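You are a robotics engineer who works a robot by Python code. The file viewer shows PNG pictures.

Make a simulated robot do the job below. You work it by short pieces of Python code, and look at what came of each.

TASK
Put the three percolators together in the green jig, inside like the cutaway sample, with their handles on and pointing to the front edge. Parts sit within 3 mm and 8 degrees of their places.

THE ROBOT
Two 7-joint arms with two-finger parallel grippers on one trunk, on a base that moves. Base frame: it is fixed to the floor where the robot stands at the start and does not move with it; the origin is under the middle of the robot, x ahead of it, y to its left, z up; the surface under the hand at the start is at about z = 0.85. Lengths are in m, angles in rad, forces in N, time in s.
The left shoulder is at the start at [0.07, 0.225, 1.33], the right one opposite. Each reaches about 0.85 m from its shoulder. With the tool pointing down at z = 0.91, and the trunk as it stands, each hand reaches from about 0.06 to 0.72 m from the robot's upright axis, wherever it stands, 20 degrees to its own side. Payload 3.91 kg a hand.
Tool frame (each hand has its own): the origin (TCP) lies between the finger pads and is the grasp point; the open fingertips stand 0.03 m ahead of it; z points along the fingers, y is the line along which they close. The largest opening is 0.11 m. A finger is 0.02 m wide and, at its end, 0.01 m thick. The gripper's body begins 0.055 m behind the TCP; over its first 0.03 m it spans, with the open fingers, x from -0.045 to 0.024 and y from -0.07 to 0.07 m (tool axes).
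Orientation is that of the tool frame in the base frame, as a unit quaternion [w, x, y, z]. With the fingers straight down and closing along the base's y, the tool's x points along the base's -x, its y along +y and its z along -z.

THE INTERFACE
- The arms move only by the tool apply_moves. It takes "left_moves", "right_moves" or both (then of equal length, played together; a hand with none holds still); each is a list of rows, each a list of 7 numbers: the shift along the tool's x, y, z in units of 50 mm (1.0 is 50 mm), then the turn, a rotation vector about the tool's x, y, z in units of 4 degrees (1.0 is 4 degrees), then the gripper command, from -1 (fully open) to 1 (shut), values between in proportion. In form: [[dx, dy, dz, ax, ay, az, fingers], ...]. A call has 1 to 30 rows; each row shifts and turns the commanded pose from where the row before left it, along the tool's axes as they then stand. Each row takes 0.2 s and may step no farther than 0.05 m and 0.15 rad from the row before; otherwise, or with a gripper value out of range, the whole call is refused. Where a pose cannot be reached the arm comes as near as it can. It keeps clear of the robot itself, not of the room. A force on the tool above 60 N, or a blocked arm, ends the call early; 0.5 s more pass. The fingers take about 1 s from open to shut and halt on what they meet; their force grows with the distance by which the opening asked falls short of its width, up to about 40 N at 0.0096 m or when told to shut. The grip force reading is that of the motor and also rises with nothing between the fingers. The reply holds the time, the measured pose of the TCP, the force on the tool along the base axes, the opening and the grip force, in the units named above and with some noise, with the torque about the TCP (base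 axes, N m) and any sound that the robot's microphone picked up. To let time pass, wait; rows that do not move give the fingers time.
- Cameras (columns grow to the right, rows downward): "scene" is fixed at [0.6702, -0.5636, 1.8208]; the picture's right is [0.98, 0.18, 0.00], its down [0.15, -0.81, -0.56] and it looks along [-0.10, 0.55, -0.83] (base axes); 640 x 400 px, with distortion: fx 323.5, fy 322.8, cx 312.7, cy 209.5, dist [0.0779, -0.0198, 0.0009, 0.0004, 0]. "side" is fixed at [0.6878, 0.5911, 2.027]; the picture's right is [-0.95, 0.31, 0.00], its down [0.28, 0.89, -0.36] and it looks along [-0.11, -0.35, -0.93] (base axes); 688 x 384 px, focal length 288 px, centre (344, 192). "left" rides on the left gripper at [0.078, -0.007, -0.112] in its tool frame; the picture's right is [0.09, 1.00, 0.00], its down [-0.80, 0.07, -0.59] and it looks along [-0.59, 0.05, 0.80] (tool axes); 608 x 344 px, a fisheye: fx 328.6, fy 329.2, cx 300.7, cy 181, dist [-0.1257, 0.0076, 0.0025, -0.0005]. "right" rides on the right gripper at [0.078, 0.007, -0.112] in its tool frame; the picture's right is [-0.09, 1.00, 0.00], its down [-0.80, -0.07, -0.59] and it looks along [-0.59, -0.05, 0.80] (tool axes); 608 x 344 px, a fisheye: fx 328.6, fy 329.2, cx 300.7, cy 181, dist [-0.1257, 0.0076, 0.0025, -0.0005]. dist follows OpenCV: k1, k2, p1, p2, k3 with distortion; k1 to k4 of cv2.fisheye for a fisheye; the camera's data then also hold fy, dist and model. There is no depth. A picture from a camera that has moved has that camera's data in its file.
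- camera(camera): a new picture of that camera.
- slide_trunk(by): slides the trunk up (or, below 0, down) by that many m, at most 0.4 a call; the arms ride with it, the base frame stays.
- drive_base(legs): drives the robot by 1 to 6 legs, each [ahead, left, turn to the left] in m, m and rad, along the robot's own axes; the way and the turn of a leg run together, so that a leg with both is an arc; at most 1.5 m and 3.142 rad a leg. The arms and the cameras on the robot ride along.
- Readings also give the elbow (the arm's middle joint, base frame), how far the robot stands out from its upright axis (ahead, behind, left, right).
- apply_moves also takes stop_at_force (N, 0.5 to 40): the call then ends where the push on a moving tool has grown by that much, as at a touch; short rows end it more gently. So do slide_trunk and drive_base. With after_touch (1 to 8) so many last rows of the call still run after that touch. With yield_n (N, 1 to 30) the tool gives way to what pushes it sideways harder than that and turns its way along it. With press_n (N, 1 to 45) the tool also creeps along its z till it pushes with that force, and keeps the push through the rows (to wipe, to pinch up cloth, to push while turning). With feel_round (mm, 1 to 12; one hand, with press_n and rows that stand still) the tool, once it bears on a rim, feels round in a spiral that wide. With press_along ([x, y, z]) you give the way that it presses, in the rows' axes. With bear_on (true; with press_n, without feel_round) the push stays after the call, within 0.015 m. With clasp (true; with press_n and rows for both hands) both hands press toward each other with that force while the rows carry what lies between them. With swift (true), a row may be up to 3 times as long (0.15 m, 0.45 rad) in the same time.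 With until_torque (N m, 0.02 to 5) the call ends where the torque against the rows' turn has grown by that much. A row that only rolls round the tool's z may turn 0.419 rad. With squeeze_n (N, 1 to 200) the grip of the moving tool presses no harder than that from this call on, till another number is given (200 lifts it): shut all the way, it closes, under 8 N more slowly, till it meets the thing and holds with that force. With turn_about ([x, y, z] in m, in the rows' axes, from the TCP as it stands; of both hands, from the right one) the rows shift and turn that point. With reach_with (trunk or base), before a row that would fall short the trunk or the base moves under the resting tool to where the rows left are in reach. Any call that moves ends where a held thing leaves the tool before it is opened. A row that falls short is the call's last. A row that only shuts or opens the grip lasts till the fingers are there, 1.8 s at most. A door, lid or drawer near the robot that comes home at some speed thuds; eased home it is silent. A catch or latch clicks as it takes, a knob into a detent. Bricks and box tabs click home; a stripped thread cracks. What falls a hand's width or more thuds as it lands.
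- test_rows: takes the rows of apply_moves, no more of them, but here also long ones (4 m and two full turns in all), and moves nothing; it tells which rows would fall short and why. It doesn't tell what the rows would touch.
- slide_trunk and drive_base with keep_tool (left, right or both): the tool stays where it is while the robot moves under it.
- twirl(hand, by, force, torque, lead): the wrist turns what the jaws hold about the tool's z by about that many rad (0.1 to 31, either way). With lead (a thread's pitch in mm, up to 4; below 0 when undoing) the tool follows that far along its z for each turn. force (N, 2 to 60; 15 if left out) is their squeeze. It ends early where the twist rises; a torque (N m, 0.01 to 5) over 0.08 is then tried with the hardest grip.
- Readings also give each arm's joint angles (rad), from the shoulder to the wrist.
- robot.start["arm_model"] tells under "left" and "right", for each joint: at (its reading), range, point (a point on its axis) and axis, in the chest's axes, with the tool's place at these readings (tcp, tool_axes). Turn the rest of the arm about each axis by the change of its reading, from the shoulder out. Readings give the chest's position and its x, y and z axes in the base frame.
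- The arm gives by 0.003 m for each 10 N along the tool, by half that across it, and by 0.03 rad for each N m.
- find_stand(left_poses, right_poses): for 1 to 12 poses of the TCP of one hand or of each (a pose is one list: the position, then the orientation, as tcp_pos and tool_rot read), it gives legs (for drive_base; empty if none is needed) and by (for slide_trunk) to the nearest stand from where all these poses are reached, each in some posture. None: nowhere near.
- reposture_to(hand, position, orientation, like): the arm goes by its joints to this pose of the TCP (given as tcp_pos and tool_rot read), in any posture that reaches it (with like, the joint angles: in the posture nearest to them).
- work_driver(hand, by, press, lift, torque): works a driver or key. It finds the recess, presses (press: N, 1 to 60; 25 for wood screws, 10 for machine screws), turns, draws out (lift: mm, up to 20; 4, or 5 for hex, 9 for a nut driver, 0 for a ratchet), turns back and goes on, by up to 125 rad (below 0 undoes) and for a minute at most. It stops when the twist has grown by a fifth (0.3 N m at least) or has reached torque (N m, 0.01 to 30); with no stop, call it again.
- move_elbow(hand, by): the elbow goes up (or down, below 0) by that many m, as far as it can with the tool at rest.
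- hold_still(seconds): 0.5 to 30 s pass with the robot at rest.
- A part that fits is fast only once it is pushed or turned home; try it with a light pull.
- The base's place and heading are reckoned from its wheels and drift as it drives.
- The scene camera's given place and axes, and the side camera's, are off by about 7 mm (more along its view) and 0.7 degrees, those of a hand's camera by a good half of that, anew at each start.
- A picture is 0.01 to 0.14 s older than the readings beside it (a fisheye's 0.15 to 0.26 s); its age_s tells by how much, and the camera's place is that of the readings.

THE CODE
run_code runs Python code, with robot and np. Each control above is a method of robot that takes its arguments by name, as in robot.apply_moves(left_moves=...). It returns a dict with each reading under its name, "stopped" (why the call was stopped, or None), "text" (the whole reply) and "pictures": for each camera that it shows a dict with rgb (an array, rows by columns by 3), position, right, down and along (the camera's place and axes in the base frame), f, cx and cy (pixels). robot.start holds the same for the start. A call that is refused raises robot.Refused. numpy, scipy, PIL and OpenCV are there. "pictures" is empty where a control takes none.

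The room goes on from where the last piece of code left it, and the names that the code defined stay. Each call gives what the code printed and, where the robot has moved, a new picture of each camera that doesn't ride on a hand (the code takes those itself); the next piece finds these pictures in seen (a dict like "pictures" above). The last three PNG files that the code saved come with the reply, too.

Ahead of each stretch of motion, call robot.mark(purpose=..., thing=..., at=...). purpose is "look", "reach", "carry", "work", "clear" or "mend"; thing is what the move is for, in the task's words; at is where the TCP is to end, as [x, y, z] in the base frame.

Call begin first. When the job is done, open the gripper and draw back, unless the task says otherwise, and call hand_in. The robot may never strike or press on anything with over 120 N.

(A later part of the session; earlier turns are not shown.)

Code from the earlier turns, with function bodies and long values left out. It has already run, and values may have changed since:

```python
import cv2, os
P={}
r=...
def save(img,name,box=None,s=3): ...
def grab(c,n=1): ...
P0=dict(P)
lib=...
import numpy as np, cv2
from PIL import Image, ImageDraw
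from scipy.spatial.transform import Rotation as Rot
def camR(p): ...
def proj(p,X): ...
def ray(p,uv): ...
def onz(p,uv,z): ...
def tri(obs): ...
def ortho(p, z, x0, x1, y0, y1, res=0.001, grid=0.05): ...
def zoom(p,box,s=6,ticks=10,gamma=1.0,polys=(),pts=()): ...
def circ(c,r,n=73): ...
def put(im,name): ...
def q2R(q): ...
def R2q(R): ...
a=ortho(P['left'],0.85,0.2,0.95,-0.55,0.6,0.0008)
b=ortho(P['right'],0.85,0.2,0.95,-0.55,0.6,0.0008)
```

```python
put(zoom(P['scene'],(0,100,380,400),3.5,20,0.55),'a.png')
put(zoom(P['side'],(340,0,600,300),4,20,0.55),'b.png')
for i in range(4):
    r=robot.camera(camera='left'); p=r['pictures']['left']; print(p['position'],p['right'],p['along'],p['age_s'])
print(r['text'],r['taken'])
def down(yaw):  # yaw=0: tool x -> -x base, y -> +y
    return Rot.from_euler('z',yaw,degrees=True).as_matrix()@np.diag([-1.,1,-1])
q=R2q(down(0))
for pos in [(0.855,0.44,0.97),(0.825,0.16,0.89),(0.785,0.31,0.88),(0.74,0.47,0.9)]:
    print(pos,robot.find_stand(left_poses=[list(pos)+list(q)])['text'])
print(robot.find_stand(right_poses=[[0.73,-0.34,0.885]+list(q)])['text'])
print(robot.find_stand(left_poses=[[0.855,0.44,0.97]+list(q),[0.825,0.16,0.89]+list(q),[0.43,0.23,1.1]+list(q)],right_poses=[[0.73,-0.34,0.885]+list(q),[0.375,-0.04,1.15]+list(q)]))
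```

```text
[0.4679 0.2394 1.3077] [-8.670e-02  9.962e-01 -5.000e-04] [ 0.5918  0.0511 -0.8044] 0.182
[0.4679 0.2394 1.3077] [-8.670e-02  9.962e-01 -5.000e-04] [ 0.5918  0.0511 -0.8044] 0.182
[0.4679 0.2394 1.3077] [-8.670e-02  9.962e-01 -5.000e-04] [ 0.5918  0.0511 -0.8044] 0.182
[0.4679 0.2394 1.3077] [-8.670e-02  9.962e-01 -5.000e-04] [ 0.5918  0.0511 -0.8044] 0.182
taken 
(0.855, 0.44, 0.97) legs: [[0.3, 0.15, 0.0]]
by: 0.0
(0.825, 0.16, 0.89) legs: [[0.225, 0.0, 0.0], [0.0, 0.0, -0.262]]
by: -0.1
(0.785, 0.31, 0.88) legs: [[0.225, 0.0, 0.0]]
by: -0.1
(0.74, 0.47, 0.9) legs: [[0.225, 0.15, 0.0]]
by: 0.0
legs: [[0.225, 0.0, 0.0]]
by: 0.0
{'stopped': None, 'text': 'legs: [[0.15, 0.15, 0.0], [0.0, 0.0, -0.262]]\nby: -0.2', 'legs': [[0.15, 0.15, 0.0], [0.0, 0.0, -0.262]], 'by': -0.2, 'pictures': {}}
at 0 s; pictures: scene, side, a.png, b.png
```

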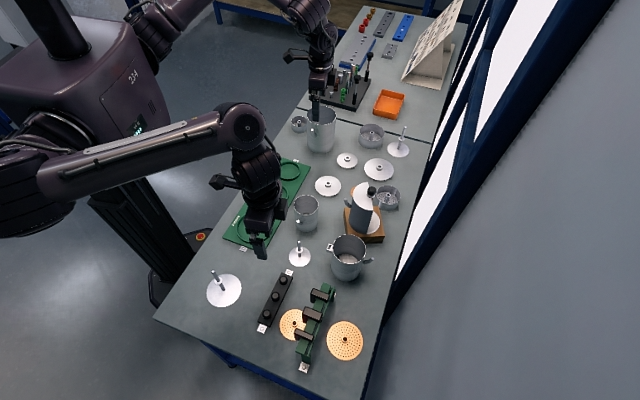

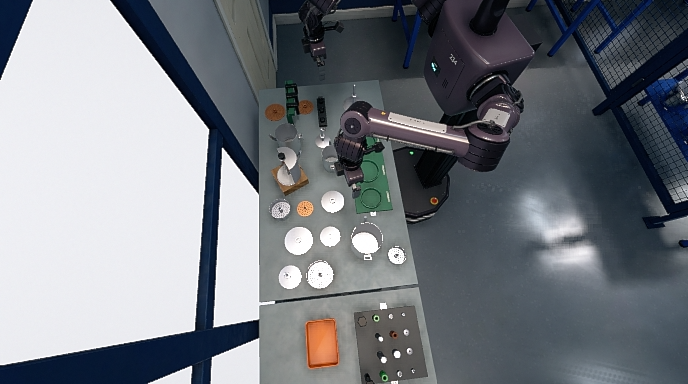

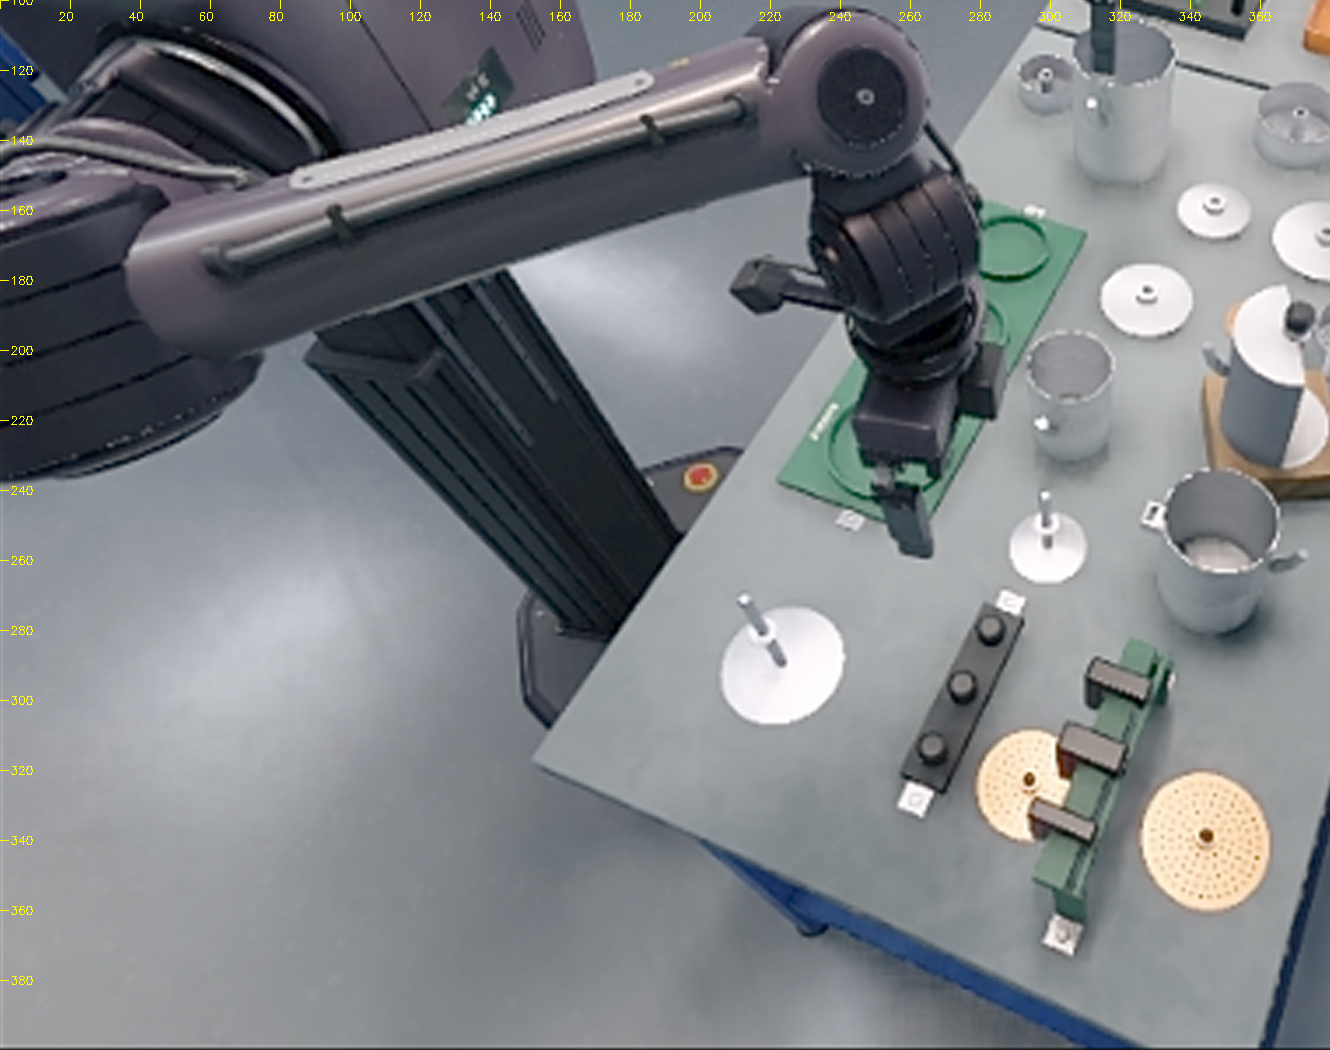

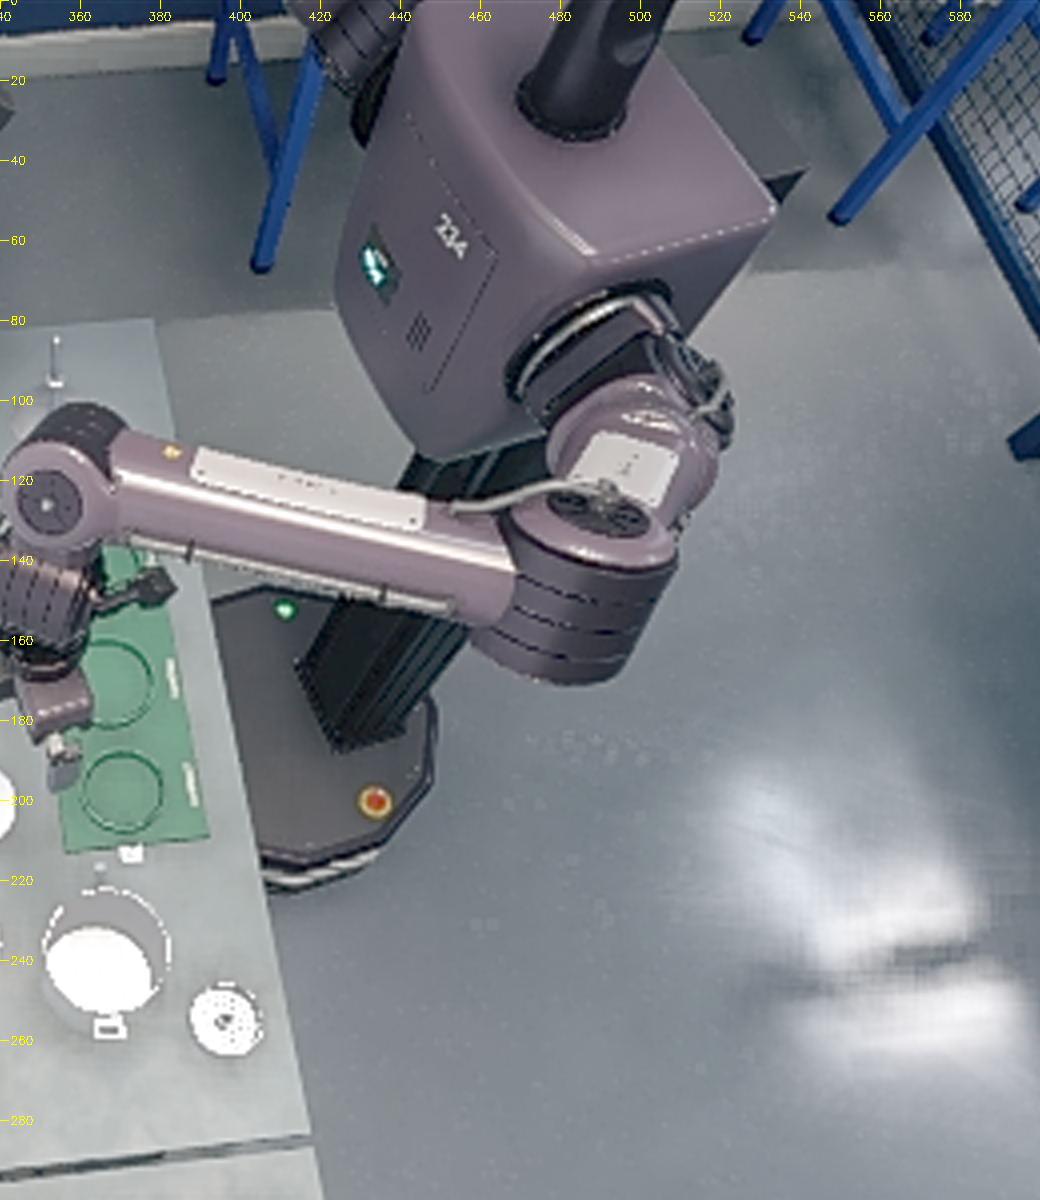

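```python
for uv in [(414,165),(424,187),(441,181),(448,180),(412,222),(400,147)]:
    print(uv,[np.round(onz(P['side'],uv,z),3) for z in (0.15,0.25)])
print('chest', [np.round(onz(P['side'],(447,116),z),3) for z in (1.0,1.05,1.1,1.15)])
print('chest2', [np.round(onz(P['side'],(424,78),z),3) for z in (1.0,1.05,1.1,1.15)])
print('leg',onz(P['scene'],(232,366),0.0))
def toolpts(pos,R,L): return np.asarray(pos)+np.asarray(L)@R.T
def fingerbox(gap,s):
    y=s*gap/2
    return np.array([[0.01,y,-0.05],[0.01,y,0.03],[-0.01,y,0.03],[-0.01,y,-0.05],[-0.01,y,0.03],[-0.01,y+s*0.01,0.03],[0.01,y+s*0.01,0.03],[0.01,y,0.03]])
ims=[]
for h in ['left','right']:
    pos=robot.start[h+'_tcp_pos']; R=q2R(robot.start[h+'_tool_rot'])
    polys=[toolpts(pos,R,fingerbox(0.11,s)) for s in (-1,1)]
    a=zoom(P[h],(110,110,220,270),6,10,0.5,polys); b=zoom(P[h],(390,110,500,270),6,10,0.5,polys)
    put(np.hstack([a,b]),'f_%s.png'%h)
put(zoom(P['right'],(160,0,440,220),5.5,10,0.6),'c.png')
```

```text
(414, 165) [array([-0.086, -0.155,  0.15 ]), array([-0.045, -0.115,  0.25 ])]
(424, 187) [array([-0.086,  0.027,  0.15 ]), array([-0.045,  0.057,  0.25 ])]
(441, 181) [array([-0.22 ,  0.021,  0.15 ]), array([-0.171,  0.052,  0.25 ])]
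(448, 180) [array([-0.27 ,  0.029,  0.15 ]), array([-0.219,  0.059,  0.25 ])]
(412, 222) [array([0.094, 0.237, 0.15 ]), array([0.125, 0.256, 0.25 ])]
(400, 147) [array([-0.045, -0.325,  0.15 ]), array([-0.006, -0.277,  0.25 ])]
chest [array([0.039, 0.01 , 1.   ]), array([0.07 , 0.038, 1.05 ]), array([0.102, 0.066, 1.1  ]), array([0.134, 0.095, 1.15 ])]
chest2 [array([ 0.049, -0.211,  1.   ]), array([ 0.081, -0.172,  1.05 ]), array([ 0.112, -0.133,  1.1  ]), array([ 0.143, -0.093,  1.15 ])]
leg [ 0.21919393 -0.36253977  0.        ]
at 0 s; pictures: f_left.png, f_right.png, c.png
```

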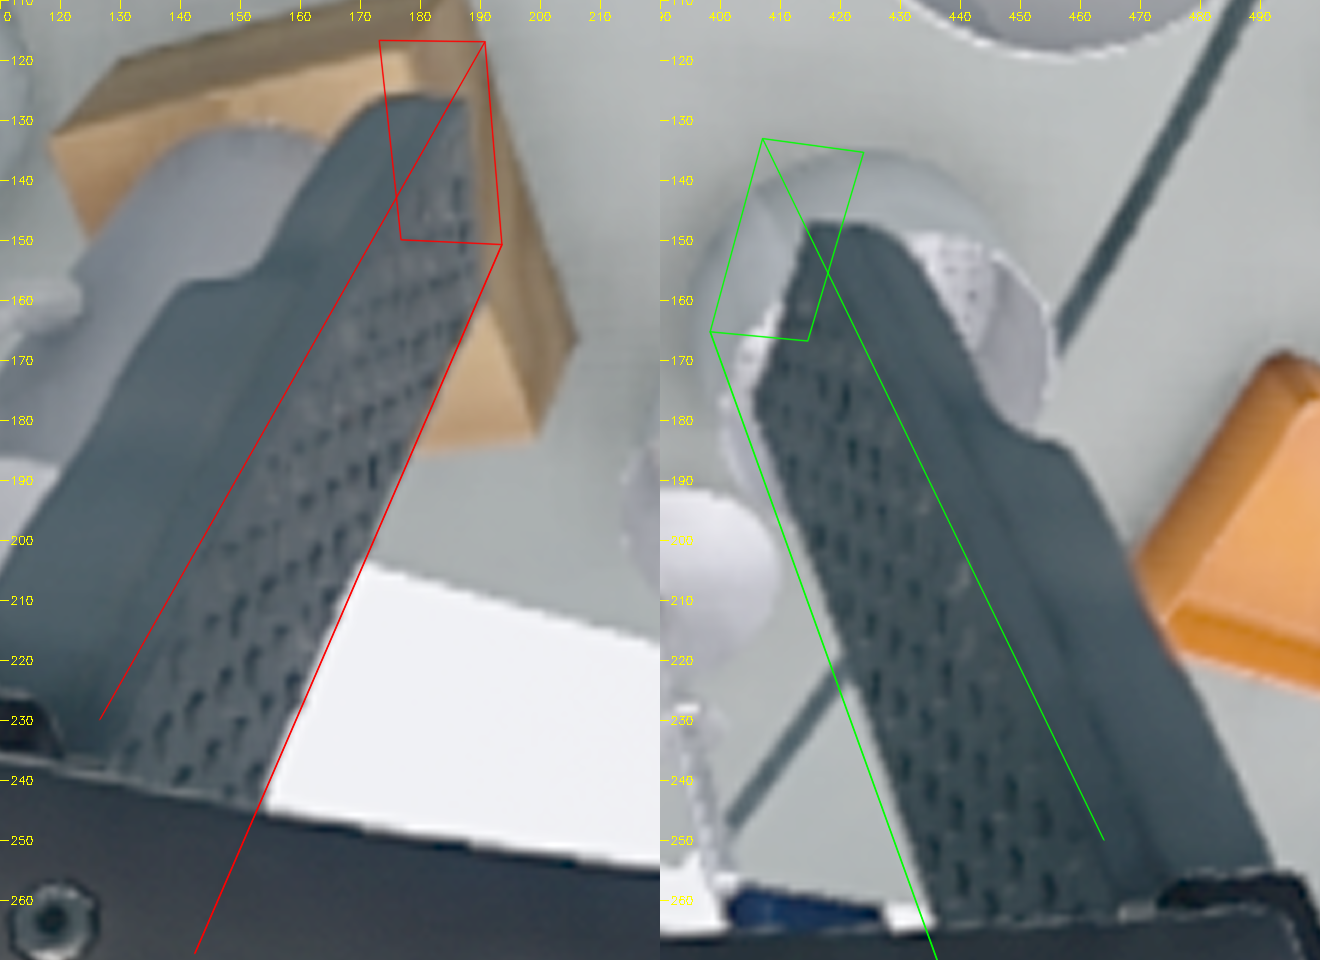

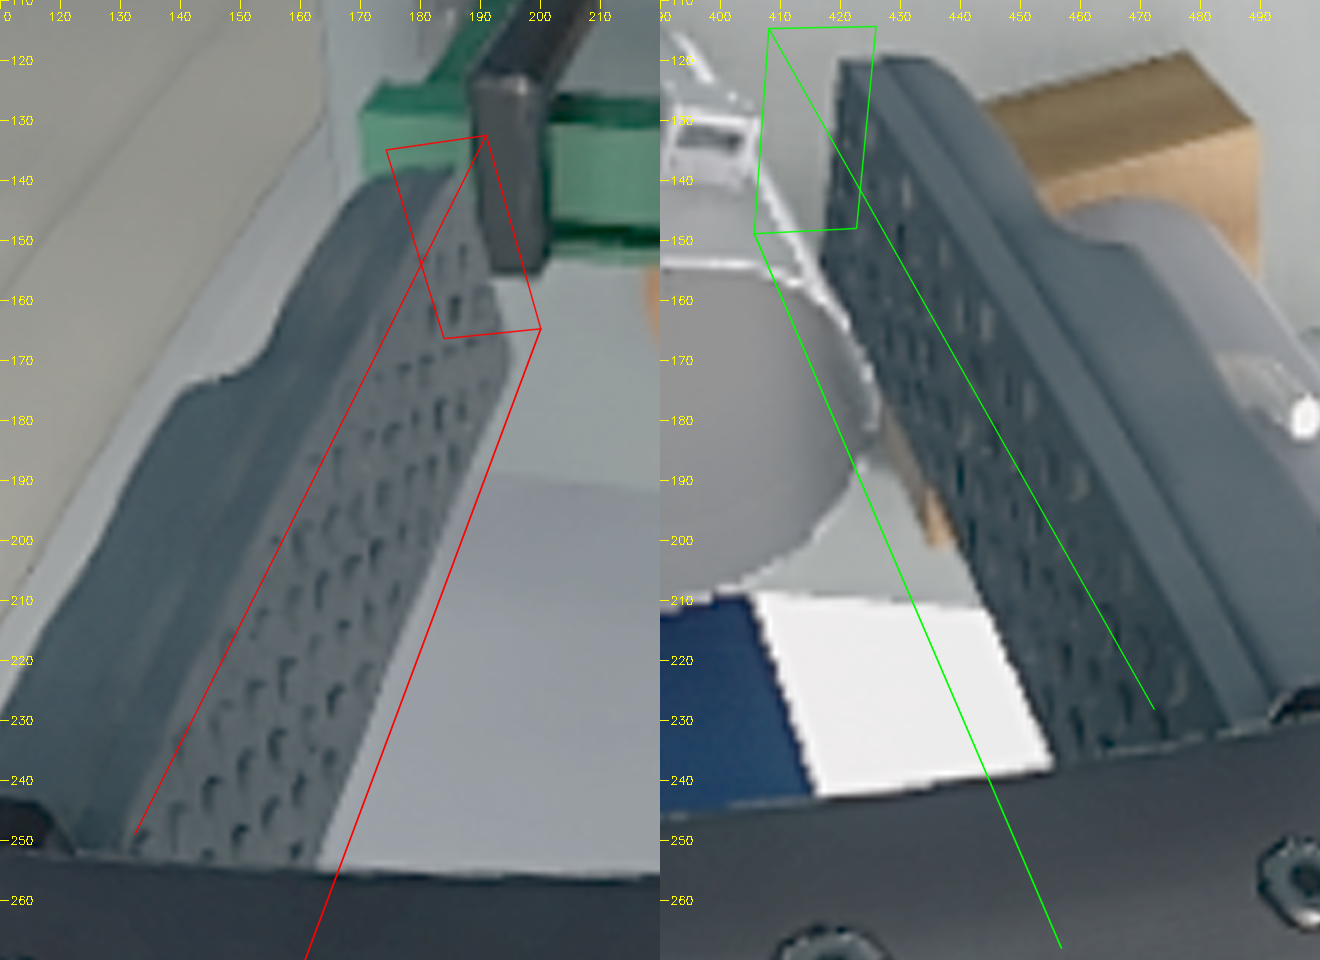

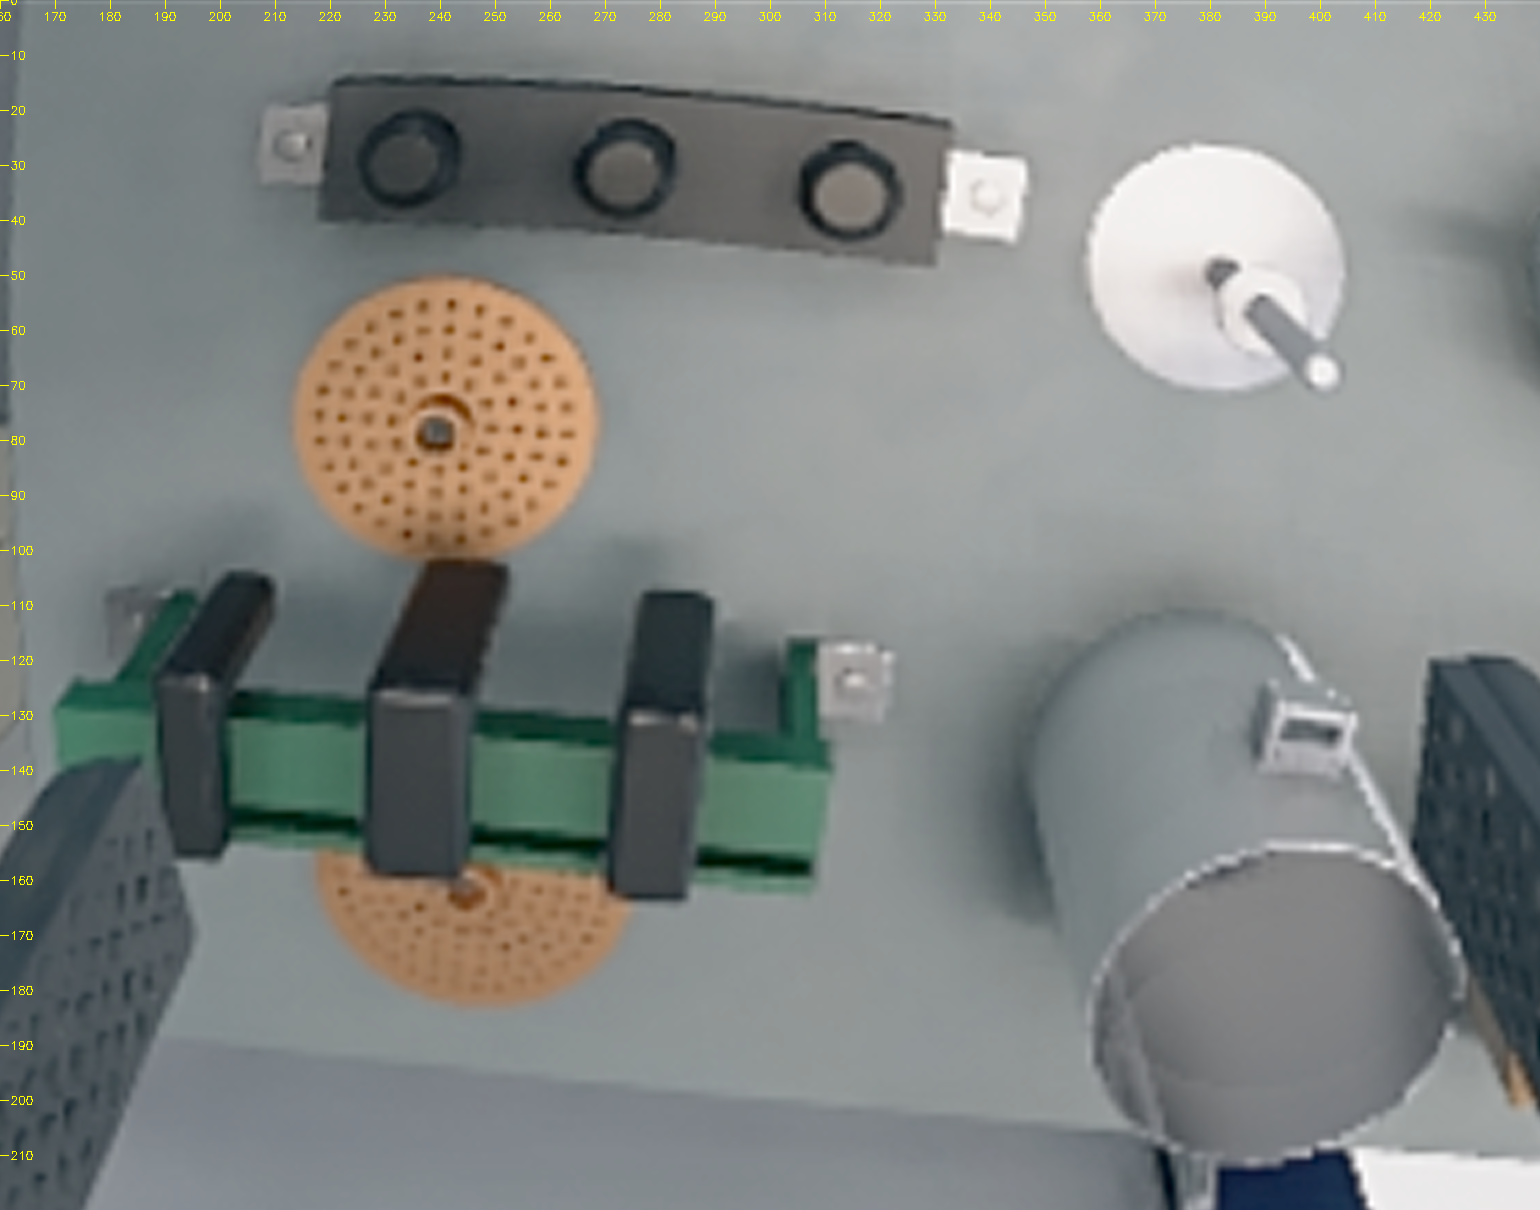

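```python
put(zoom(P['scene'],(170,310,380,400),7,10,0.5),'a.png')
put(ortho(P['side'],0.12,-0.5,0.5,-0.6,0.6,0.001,0.1),'b.png')
put(zoom(P['scene'],(200,0,480,130),5,10,0.55),'c.png')
for uv in [(225,355),(270,375),(320,396),(228,364),(300,396)]:
    print(uv,[np.round(onz(P['scene'],uv,z),3) for z in (0.1,0.15,0.2)])
```

```text
(225, 355) [array([ 0.195, -0.334,  0.1  ]), array([ 0.209, -0.341,  0.15 ]), array([ 0.223, -0.347,  0.2  ])]
(270, 375) [array([ 0.432, -0.379,  0.1  ]), array([ 0.439, -0.384,  0.15 ]), array([ 0.446, -0.39 ,  0.2  ])]
(320, 396) [array([ 0.677, -0.418,  0.1  ]), array([ 0.677, -0.423,  0.15 ]), array([ 0.676, -0.427,  0.2  ])]
(228, 364) [array([ 0.222, -0.369,  0.1  ]), array([ 0.235, -0.374,  0.15 ]), array([ 0.248, -0.38 ,  0.2  ])]
(300, 396) [array([ 0.587, -0.435,  0.1  ]), array([ 0.59 , -0.439,  0.15 ]), array([ 0.592, -0.442,  0.2  ])]
at 0 s; pictures: a.png, b.png, c.png
```

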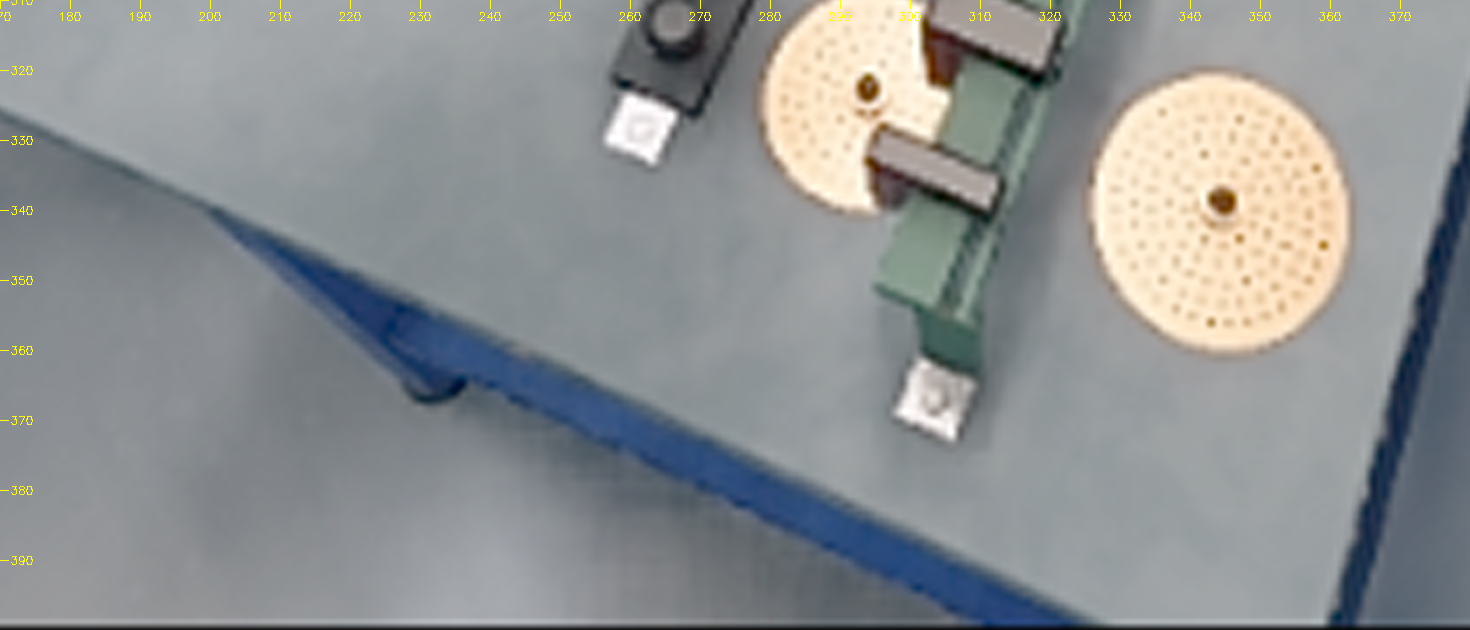

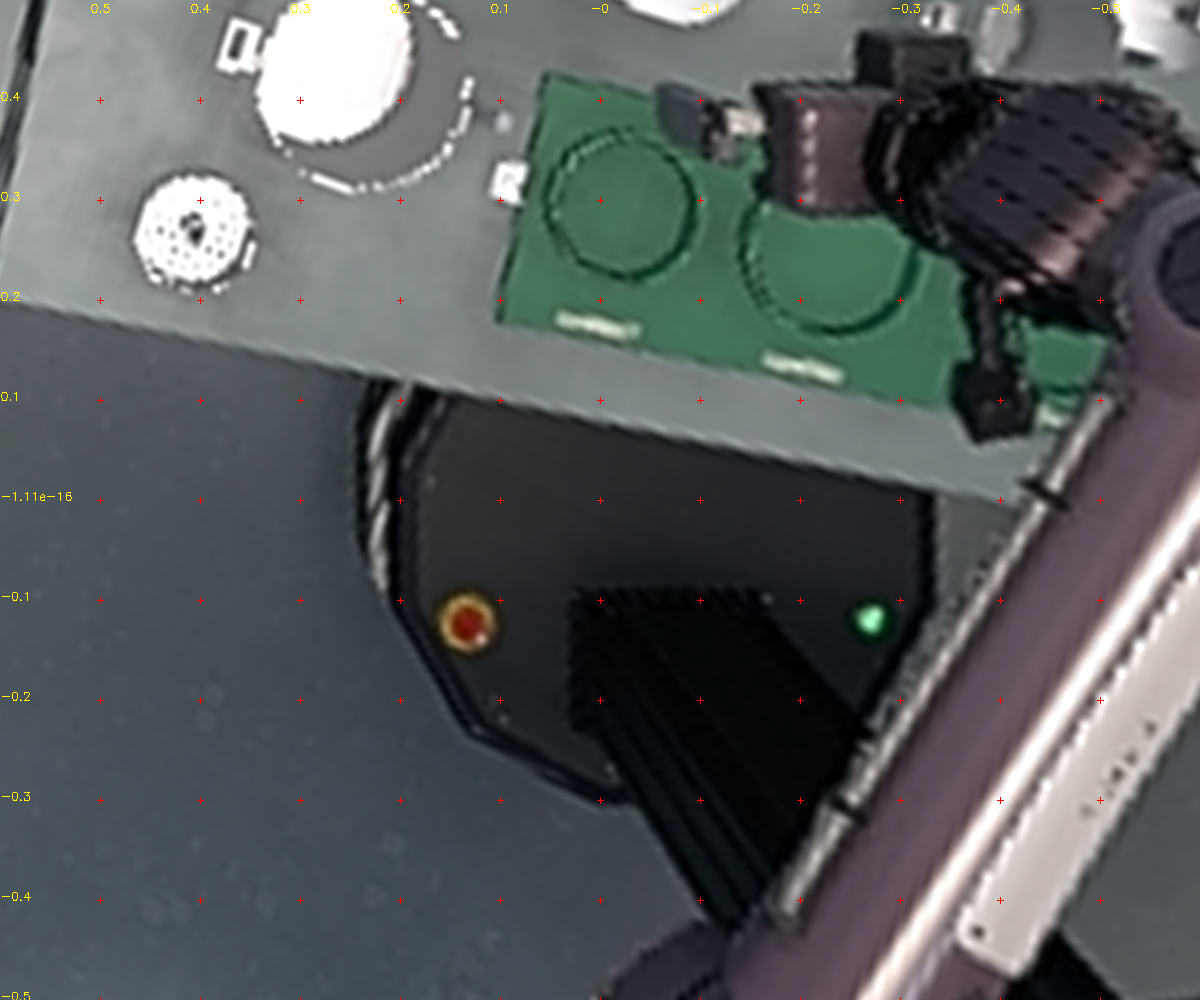

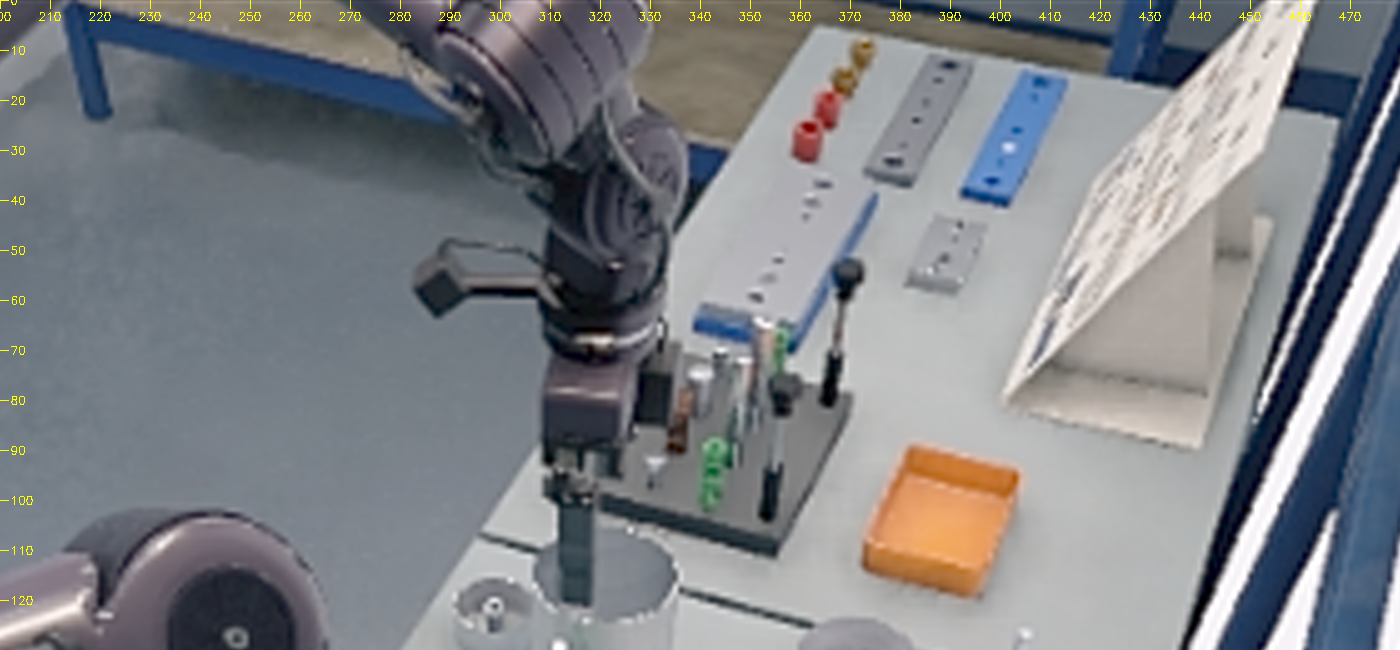

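```python
lib2 = r'''
from scipy.spatial.transform import Slerp
def down(yaw,tilt=0.):
    # yaw 0: camera on the robot's side, looking ahead; tilt>0: fingers lean away from the camera side
    return Rot.from_euler('z',yaw,degrees=True).as_matrix()@Rot.from_euler('y',-tilt,degrees=True).as_matrix()@np.diag([-1.,1,-1])
def gcmd(w): return float(np.clip(1-2*w/0.11,-1,1))
def dense(keys,rad):
    # keys: (pos,R,width); corners are rounded
    n=len(keys); Ps=np.array([k[0] for k in keys],float)
    sl=Slerp(np.arange(n),Rot.from_matrix([k[1] for k in keys])); Ws=np.array([k[2] for k in keys],float)
    def at(t): return np.array([np.interp(t,np.arange(n),Ps[:,i]) for i in range(3)]).T
    ts=np.linspace(0,n-1,(n-1)*200+1); P=at(ts)
    for i in range(1,n-1):
        r=rad[i-1] if np.ndim(rad) else rad
        l0=np.linalg.norm(Ps[i]-Ps[i-1]); l1=np.linalg.norm(Ps[i+1]-Ps[i])
        if min(l0,l1)<1e-5 or r<=0: continue
        a=min(r/l0,0.5); b=min(r/l1,0.5)
        m=(ts>=i-a)&(ts<=i+b); t=ts[m]
        s=np.where(t<i,0.5*(t-(i-a))/a,0.5+0.5*(t-i)/b)[:,None]
        P[m]=(1-s)**2*at(i-a)+2*s*(1-s)*Ps[i]+s**2*at(i+b)
    return P,sl(ts),np.interp(ts,np.arange(n),Ws)
def path(keys,v=0.04,w=0.12,rad=0.04,n=None,ease=2.0):
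    P,Rs,W=dense(keys,rad)
    dp=np.linalg.norm(np.diff(P,axis=0),axis=1); da=(Rs[:-1].inv()*Rs[1:]).magnitude()
    c=np.concatenate([[0],np.cumsum(np.maximum(np.maximum(dp/v,da/w),np.abs(np.diff(W))/0.03)+1e-9)])
    L=c[-1]
    N=n or max(1,int(np.ceil(L+min(ease,L*1.0))))
    k=np.arange(N)+0.5; vel=np.minimum(1,np.minimum(k,N-k)/max(ease,1e-6)); s=np.concatenate([[0],np.cumsum(vel)]); s*=L/s[-1]
    idx=np.interp(s,c,np.arange(len(c)))
    Pp=np.array([np.interp(idx,np.arange(len(c)),P[:,i]) for i in range(3)]).T
    Rr=Slerp(np.arange(len(c)),Rs)(np.clip(idx,0,len(c)-1)); Ww=np.interp(idx,np.arange(len(c)),W)
    rows=[]
    for i in range(N):
        d=Rr[i].inv().apply(Pp[i+1]-Pp[i])/0.05; a=(Rr[i].inv()*Rr[i+1]).as_rotvec()/np.radians(4)
        rows.append([float(x) for x in list(d)+list(a)]+[gcmd(Ww[i+1])])
    return rows
'''
open('lib2.py','w').write(lib2); exec(lib2)
ST={h:dict(p=np.array(robot.start[h+'_tcp_pos']),R=q2R(robot.start[h+'_tool_rot']),w=0.11) for h in ['left','right']}
s=ST['left']
tgt=(np.array([0.33,0.42,1.15]),down(-20,-12),0.11)
rows=path([(s['p'],s['R'],0.11),tgt]); print(len(rows))
print(robot.test_rows(left_moves=rows)['text'])
cam=tgt[0]+tgt[1]@np.array([0.078,-0.007,-0.112]); print(cam, cam@[0.983,-0.184,0])
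print('display',tri([(P['scene'],(138,128)),(P['side'],(434,66))]))
print('234',tri([(P['scene'],(132,75)),(P['side'],(453,59))]))
put(np.hstack([zoom(P['scene'],(0,0,200,220),4,20,0.55),zoom(P['side'],(400,0,560,176),5,20,0.55)]),'a.png')
```

```text
10
left hand would fall short: row 7, 8, 9, 10 (row 7: joint 3, 5 at its end (1 is at the shoulder); short by 0.035 m and 0.052 rad; another posture of the arm reaches the last pose; with reach_with the robot looks for a place from which the rows are in reach)
[0.27779331 0.43155244 1.27576964] 0.19366517925640409
display (array([ 0.15419981, -0.04258652,  1.26967641]), [array([3.5, 1.7]), array([ 1.9, -1.7])])
234 (array([0.1515291 , 0.02634186, 1.36284766]), [array([3.9, 2.4]), array([ 2.3, -2.2])])
at 0 s; pictures: scene, side, a.png
```

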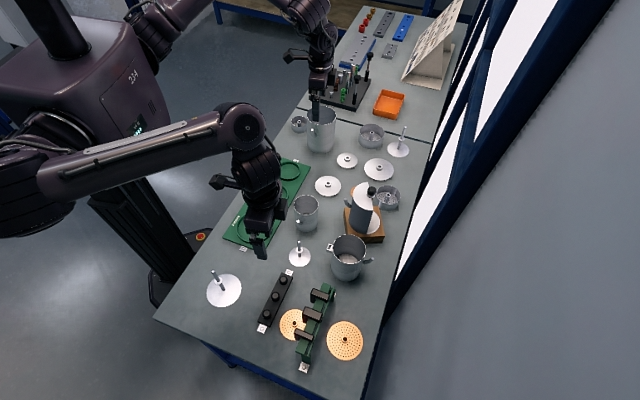

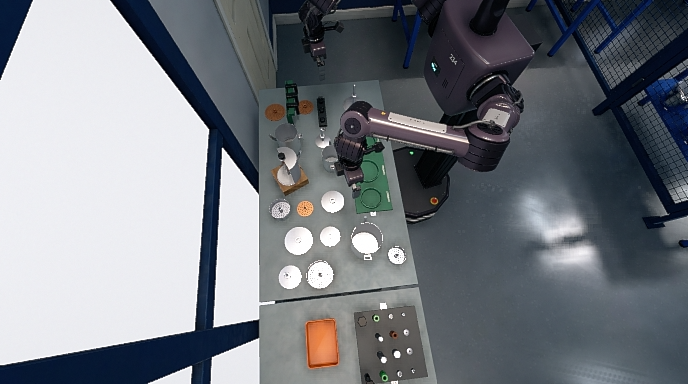

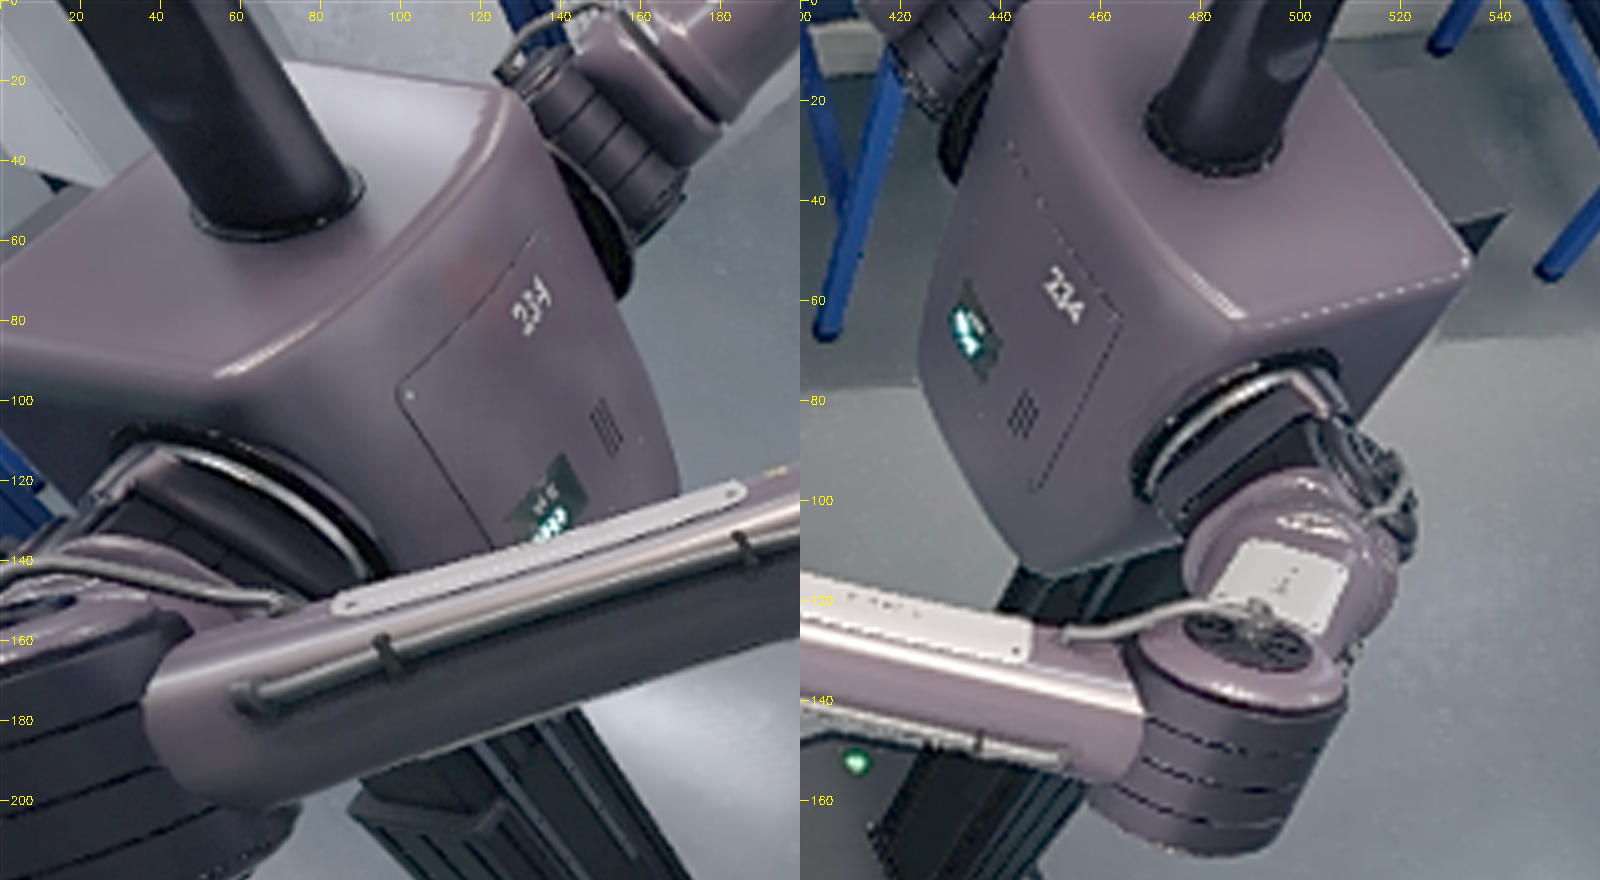

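```python
lib3 = r'''
AM=robot.start['arm_model']
def rodr(a,t):
    K=np.array([[0,-a[2],a[1]],[a[2],0,-a[0]],[-a[1],a[0],0]]); return np.eye(3)+np.sin(t)*K+(1-np.cos(t))*K@K
_A={h:dict(at=np.array(AM[h]['at']),pt=np.array(AM[h]['point']),ax=np.array([np.array(a)/np.linalg.norm(a) for a in AM[h]['axis']]),
   tcp=np.array(AM[h]['tcp']),R=np.array(AM[h]['tool_axes']).T,lo=np.array(AM[h]['range'])[:,0],hi=np.array(AM[h]['range'])[:,1]) for h in ['left','right']}
def fk(h,q):
    A=_A[h]; R=np.eye(3); t=np.zeros(3); pts=[]; axs=[]
    for i in range(7):
        pts.append(R@A['pt'][i]+t); axs.append(R@A['ax'][i])
        Ri=rodr(A['ax'][i],q[i]-A['at'][i]); t=t+R@(A['pt'][i]-Ri@A['pt'][i]); R=R@Ri
    return R@A['tcp']+t,R@A['R'],np.array(pts),np.array(axs)
def ik(h,p,R,q0,it=60,marg=0.03,null=0.0):
    A=_A[h]; q=np.array(q0,float); lo=A['lo']+marg; hi=A['hi']-marg
    for k in range(it):
        pp,RR,pts,axs=fk(h,q)
        e=np.concatenate([p-pp,0.3*Rot.from_matrix(R@RR.T).as_rotvec()])
        if np.linalg.norm(e)<2e-4 and (null==0 or k>25): break
        J=np.vstack([np.cross(axs,pp-pts).T,0.3*axs.T]); free=np.ones(7)
        for _ in range(3):
            Jf=J*free; Ji=Jf.T@np.linalg.inv(Jf@Jf.T+2e-4*np.eye(6)); dq=Ji@e
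            if null and k<25:
                mid=(lo+hi)/2; x=(q-mid)/((hi-lo)/2); dq=dq+(np.eye(7)-Ji@Jf)@(-null*x**5*free)
            bad=((q<=lo+1e-6)&(dq<0))|((q>=hi-1e-6)&(dq>0))
            if not bad.any(): break
            free[bad]=0
        m=np.abs(dq).max(); dq*=min(1,0.4/max(m,1e-9)); q=np.clip(q+dq,lo,hi)
    pp,RR,pts,axs=fk(h,q); e=np.concatenate([p-pp,0.3*Rot.from_matrix(R@RR.T).as_rotvec()])
    return q,np.linalg.norm(e),pts
'''
open('lib3.py','w').write(lib3); exec(lib3)
import time
t=time.time()
rng=np.random.default_rng(0)
h='left'
for p in [(0.54,0.245,-0.13),(0.26,0.1,-0.33),(0.26,0.1,-0.2),(0.65,0.3,-0.3),(0.45,0.3,-0.44)]:
    sols=[]
    for i in range(25):
        q0=rng.uniform(_A[h]['lo'],_A[h]['hi'])
        q,e,pts=ik(h,np.array(p),down(-45),q0)
        if e<1e-3: sols.append((q,pts[3]))
    print(p,len(sols))
    for q,el in sorted(sols,key=lambda s:s[0][2]): print('   ',np.round(q,2),np.round(el,2))
print(time.time()-t)
```

```text
(0.54, 0.245, -0.13) 4
    [ 2.41  0.45 -2.54  1.53 -1.09  0.76  1.68] [0.26 0.34 0.2 ]
    [ 2.4  -0.37  2.51  1.54  1.05  0.78  2.92] [0.27 0.13 0.2 ]
    [ 2.42 -0.36  2.53  1.54  1.01  0.8   2.91] [0.26 0.13 0.2 ]
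    [ 2.42 -0.36  2.53  1.54  1.01  0.8   2.91] [0.26 0.13 0.2 ]
(0.26, 0.1, -0.33) 8
    [ 1.88  0.44 -2.16  2.4  -1.05 -0.12  2.63] [0.33 0.34 0.08]
    [ 1.81  0.48 -2.09  2.39 -1.14 -0.14  2.61] [0.33 0.35 0.06]
    [ 1.69  0.53 -1.98  2.38 -1.25 -0.17  2.59] [0.33 0.36 0.03]
    [ 1.59  0.57 -1.88  2.38 -1.35 -0.2   2.57] [ 0.33  0.37 -0.  ]
    [ 1.58  0.57 -1.88  2.38 -1.35 -0.2   2.57] [ 0.33  0.37 -0.  ]
    [ 1.57  0.57 -1.87  2.38 -1.36 -0.21  2.57] [ 0.33  0.37 -0.  ]
    [ 1.49  0.59 -1.8   2.37 -1.43 -0.23  2.56] [ 0.32  0.37 -0.02]
    [ 1.49  0.59 -1.79  2.37 -1.43 -0.23  2.56] [ 0.32  0.38 -0.02]
(0.26, 0.1, -0.2) 0
(0.65, 0.3, -0.3) 9
    [ 1.55  0.18 -2.05  0.25 -1.42  0.46  0.89] [ 0.36  0.26 -0.01]
    [ 1.55  0.18 -2.05  0.25 -1.42  0.46  0.89] [ 0.36  0.26 -0.01]
    [ 1.55  0.18 -2.05  0.25 -1.42  0.46  0.89] [ 0.36  0.26 -0.01]
    [ 0.99  0.1  -0.2   0.72  1.04 -1.82 -1.78] [ 0.33  0.25 -0.15]
    [ 0.86  0.11 -0.04  0.95  0.4  -1.83 -1.23] [ 0.3   0.26 -0.18]
    [ 0.85  0.11 -0.01  0.96  0.32 -1.83 -1.17] [ 0.3   0.26 -0.18]
    [ 0.84  0.11  0.01  0.97  0.25 -1.83 -1.11] [ 0.3   0.26 -0.18]
    [ 1.55  0.08  2.06  0.25  1.42  0.47 -2.72] [ 0.36  0.27 -0.01]
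    [ 1.55  0.08  2.06  0.25  1.42  0.47 -2.72] [ 0.36  0.27 -0.01]
(0.45, 0.3, -0.44) 17
    [ 1.56  0.88 -2.17  1.62 -0.96 -0.03  1.51] [ 0.27  0.45 -0.01]
    [ 1.25  0.96 -1.71  1.58 -1.16 -0.19  1.38] [ 0.24  0.46 -0.06]
    [ 1.06  0.96 -1.45  1.56 -1.26 -0.28  1.32] [ 0.23  0.46 -0.09]
    [ 0.77  0.91 -1.02  1.52 -1.42 -0.45  1.23] [ 0.21  0.45 -0.13]
    [ 0.74  0.9  -0.97  1.51 -1.44 -0.47  1.22] [ 0.21  0.45 -0.14]
    [ 0.19  0.29 -0.28  1.54  1.31 -1.91 -1.85] [ 0.14  0.3  -0.28]
    [ 0.05  0.01  0.2   1.71 -0.02 -1.76 -0.96] [ 0.1   0.23 -0.3 ]
    [ 0.05 -0.    0.22  1.71 -0.08 -1.76 -0.93] [ 0.1   0.23 -0.3 ]
    [ 0.1  -0.08  0.38  1.68 -0.58 -1.78 -0.59] [ 0.11  0.21 -0.3 ]
    [ 1.74 -0.36  2.46  1.66  0.73  0.1   2.66] [0.35 0.13 0.03]
    [ 1.74 -0.36  2.46  1.66  0.73  0.1   2.66] [0.35 0.13 0.03]
    [ 1.74 -0.35  2.46  1.66  0.73  0.1   2.66] [0.35 0.13 0.03]
    [ 1.74 -0.35  2.47  1.66  0.73  0.1   2.66] [0.35 0.13 0.03]
    [ 1.74 -0.35  2.47  1.66  0.73  0.1   2.66] [0.35 0.13 0.03]
    [ 1.74 -0.35  2.47  1.66  0.73  0.1   2.65] [0.35 0.13 0.03]
    [ 1.74 -0.35  2.47  1.66  0.72  0.1   2.65] [0.35 0.13 0.04]
    [ 1.75 -0.34  2.49  1.66  0.71  0.11  2.64] [0.35 0.14 0.04]
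5.7241151332855225
at 0 s; pictures: none, as the robot has not moved
```

```python
def feasA(h,p,R,marg=0.05):
    A=_A[h]; hi7,lo7=A['hi'][6],A['lo'][6]; A['hi'][6]=20; A['lo'][6]=-20
    try:
        best=None
        for q0 in ([1.9,0.5,-2.1,1.8,-1.2,0.2,1.8],[1.9,0.2,-2.45,0.7,-1.1,0.6,1.2]):
            q,e,pts=ik(h,np.array(p,float),R,q0,it=40,marg=marg)
            if best is None or e<best[1]: best=(q,e,pts)
            if e<1e-3: break
    finally: A['hi'][6]=hi7; A['lo'][6]=lo7
    return best
t=time.time()
ys=np.arange(0.55,-0.16,-0.05)
for z in (-0.18,-0.24,-0.3,-0.36,-0.42,-0.5):
    print('z',z,' y from .55 to -.15')
    for x in (0.68,0.66,0.64,0.62,0.6,0.55,0.5,0.45,0.4,0.35,0.3,0.25,0.2):
        print('%.2f'%x,''.join('#' if feasA('left',(x,y,z),down(-45))[1]<1e-3 else '.' for y in ys))
print(time.time()-t)
```

```text
z -0.18  y from .55 to -.15
0.68 ...............
0.66 ......##.......
0.64 ....######.....
0.62 ...#########...
0.60 ..##########...
0.55 .############..
0.50 .#############.
0.45 ...############
0.40 .....##########
0.35 ##...##########
0.30 ##......#######
0.25 ####......#####
0.20 ###........####
z -0.24  y from .55 to -.15
0.68 ...............
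0.66 .....####......
0.64 ...########....
0.62 ..##########...
0.60 .###########...
0.55 #############..
0.50 ##############.
0.45 ###############
0.40 ...############
0.35 ###..##########
0.30 #####...#######
0.25 ####......#####
0.20 ###........####
z -0.3  y from .55 to -.15
0.68 ...............
0.66 .....####......
0.64 ...########....
0.62 ..##########...
0.60 .###########...
0.55 #############..
0.50 ##############.
0.45 ###############
0.40 ###############
0.35 ###############
0.30 ###############
0.25 #####....######
0.20 ####......####.
z -0.36  y from .55 to -.15
0.68 ...............
0.66 .....####......
0.64 ...#######.....
0.62 ..#########....
0.60 .###########...
0.55 #############..
0.50 ##############.
0.45 ###############
0.40 ###############
0.35 ###############
0.30 ###############
0.25 ###############
0.20 #####....#####.
z -0.42  y from .55 to -.15
0.68 ...............
0.66 ...............
0.64 ....#####......
0.62 ...########....
0.60 ..##########...
0.55 #############..
0.50 ##############.
0.45 ##############.
0.40 ###############
0.35 ###############
0.30 ###############
0.25 ###############
0.20 ###############
z -0.5  y from .55 to -.15
0.68 ...............
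0.66 ...............
0.64 ...............
0.62 .....###.......
0.60 ...#######.....
0.55 .###########...
0.50 ##############.
0.45 ##############.
0.40 ###############
0.35 ###############
0.30 ###############
0.25 ###############
0.20 ###############
27.291014909744263
at 0 s; pictures: none, as the robot has not moved
```

```python
s=ST['left']
tgt=(np.array([0.315,0.13,1.09]),down(-15,0),0.11)
rows=path([(s['p'],s['R'],0.11),tgt]); print(len(rows))
t=robot.test_rows(left_moves=rows)['text']; print(t)
if 'short' not in t:
    robot.mark(purpose='look',thing='green jig and the room under the bench',at=list(tgt[0]))
    r=robot.apply_moves(left_moves=rows); print(r['text'])
    V={'L0':P0['left'],'R0':P0['right'],'S0':P0['scene'],'D0':P0['side']}
    V['L1']=grab('left',4); print({k:v for k,v in V['L1'].items() if k!='rgb'})
    put(zoom(V['L1'],(0,0,608,344),2.5,20,0.6),'a.png')
```

```text
10
every row is in reach
clock: 3.2
left_tcp_pos: [0.3136, 0.1301, 1.09]
left_tool_rot: [0.001, 0.131, 0.991, -0.002]
left_ft_force: [-0.3, 0.4, 0.1]
left_moment: [0.0, 0.03, -0.03]
left_finger_gap: 0.1101
left_grasp_force: 0.0
left_joint angles: [2.142, 0.686, -2.033, 2.429, -1.19, 0.218, 2.99]
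left_elbow: [0.2786, 0.4005, 1.4527]
right_tcp_pos: [0.5175, -0.2275, 1.2123]
right_tool_rot: [-0.001, -0.001, 1.0, 0.0]
right_ft_force: [0.1, 0.5, 0.1]
right_moment: [-0.04, -0.01, -0.01]
right_finger_gap: 0.1102
right_grasp_force: 0.0
right_joint angles: [2.276, 0.635, -2.128, 1.6, -1.463, 0.545, 2.407]
right_elbow: [0.2671, -0.3891, 1.485]
left joints allow a turn about the tool's z of: [6.109, 0.0]
trunk travel left (down, up): [-0.825, 0.115]
robot x, y, heading: [-0.0005, 0.0036, 0.0]
stands out: [0.57, 0.265, 0.476, 0.47]
chest position: [0.0056, -0.0009, 1.3291]
chest axes: [[1.0, 0.0, -0.0039], [0.0, 1.0, 0.0002], [0.0039, -0.0002, 1.0]]
{'position': array([0.2344, 0.1447, 1.2019]), 'right': array([ 0.1738,  0.9848, -0.0024]), 'down': array([ 0.7927, -0.1385,  0.5937]), 'along': array([ 0.5844, -0.1051, -0.8047]), 'f': 328.6, 'cx': 300.7, 'cy': 181.0, 'fy': 329.2, 'dist': array([-0.1257,  0.0076,  0.0025, -0.0005]), 'model': 'fisheye', 'age_s': 0.192, 'cam': 'left'}
at 3 s; pictures: scene, side, a.png
```

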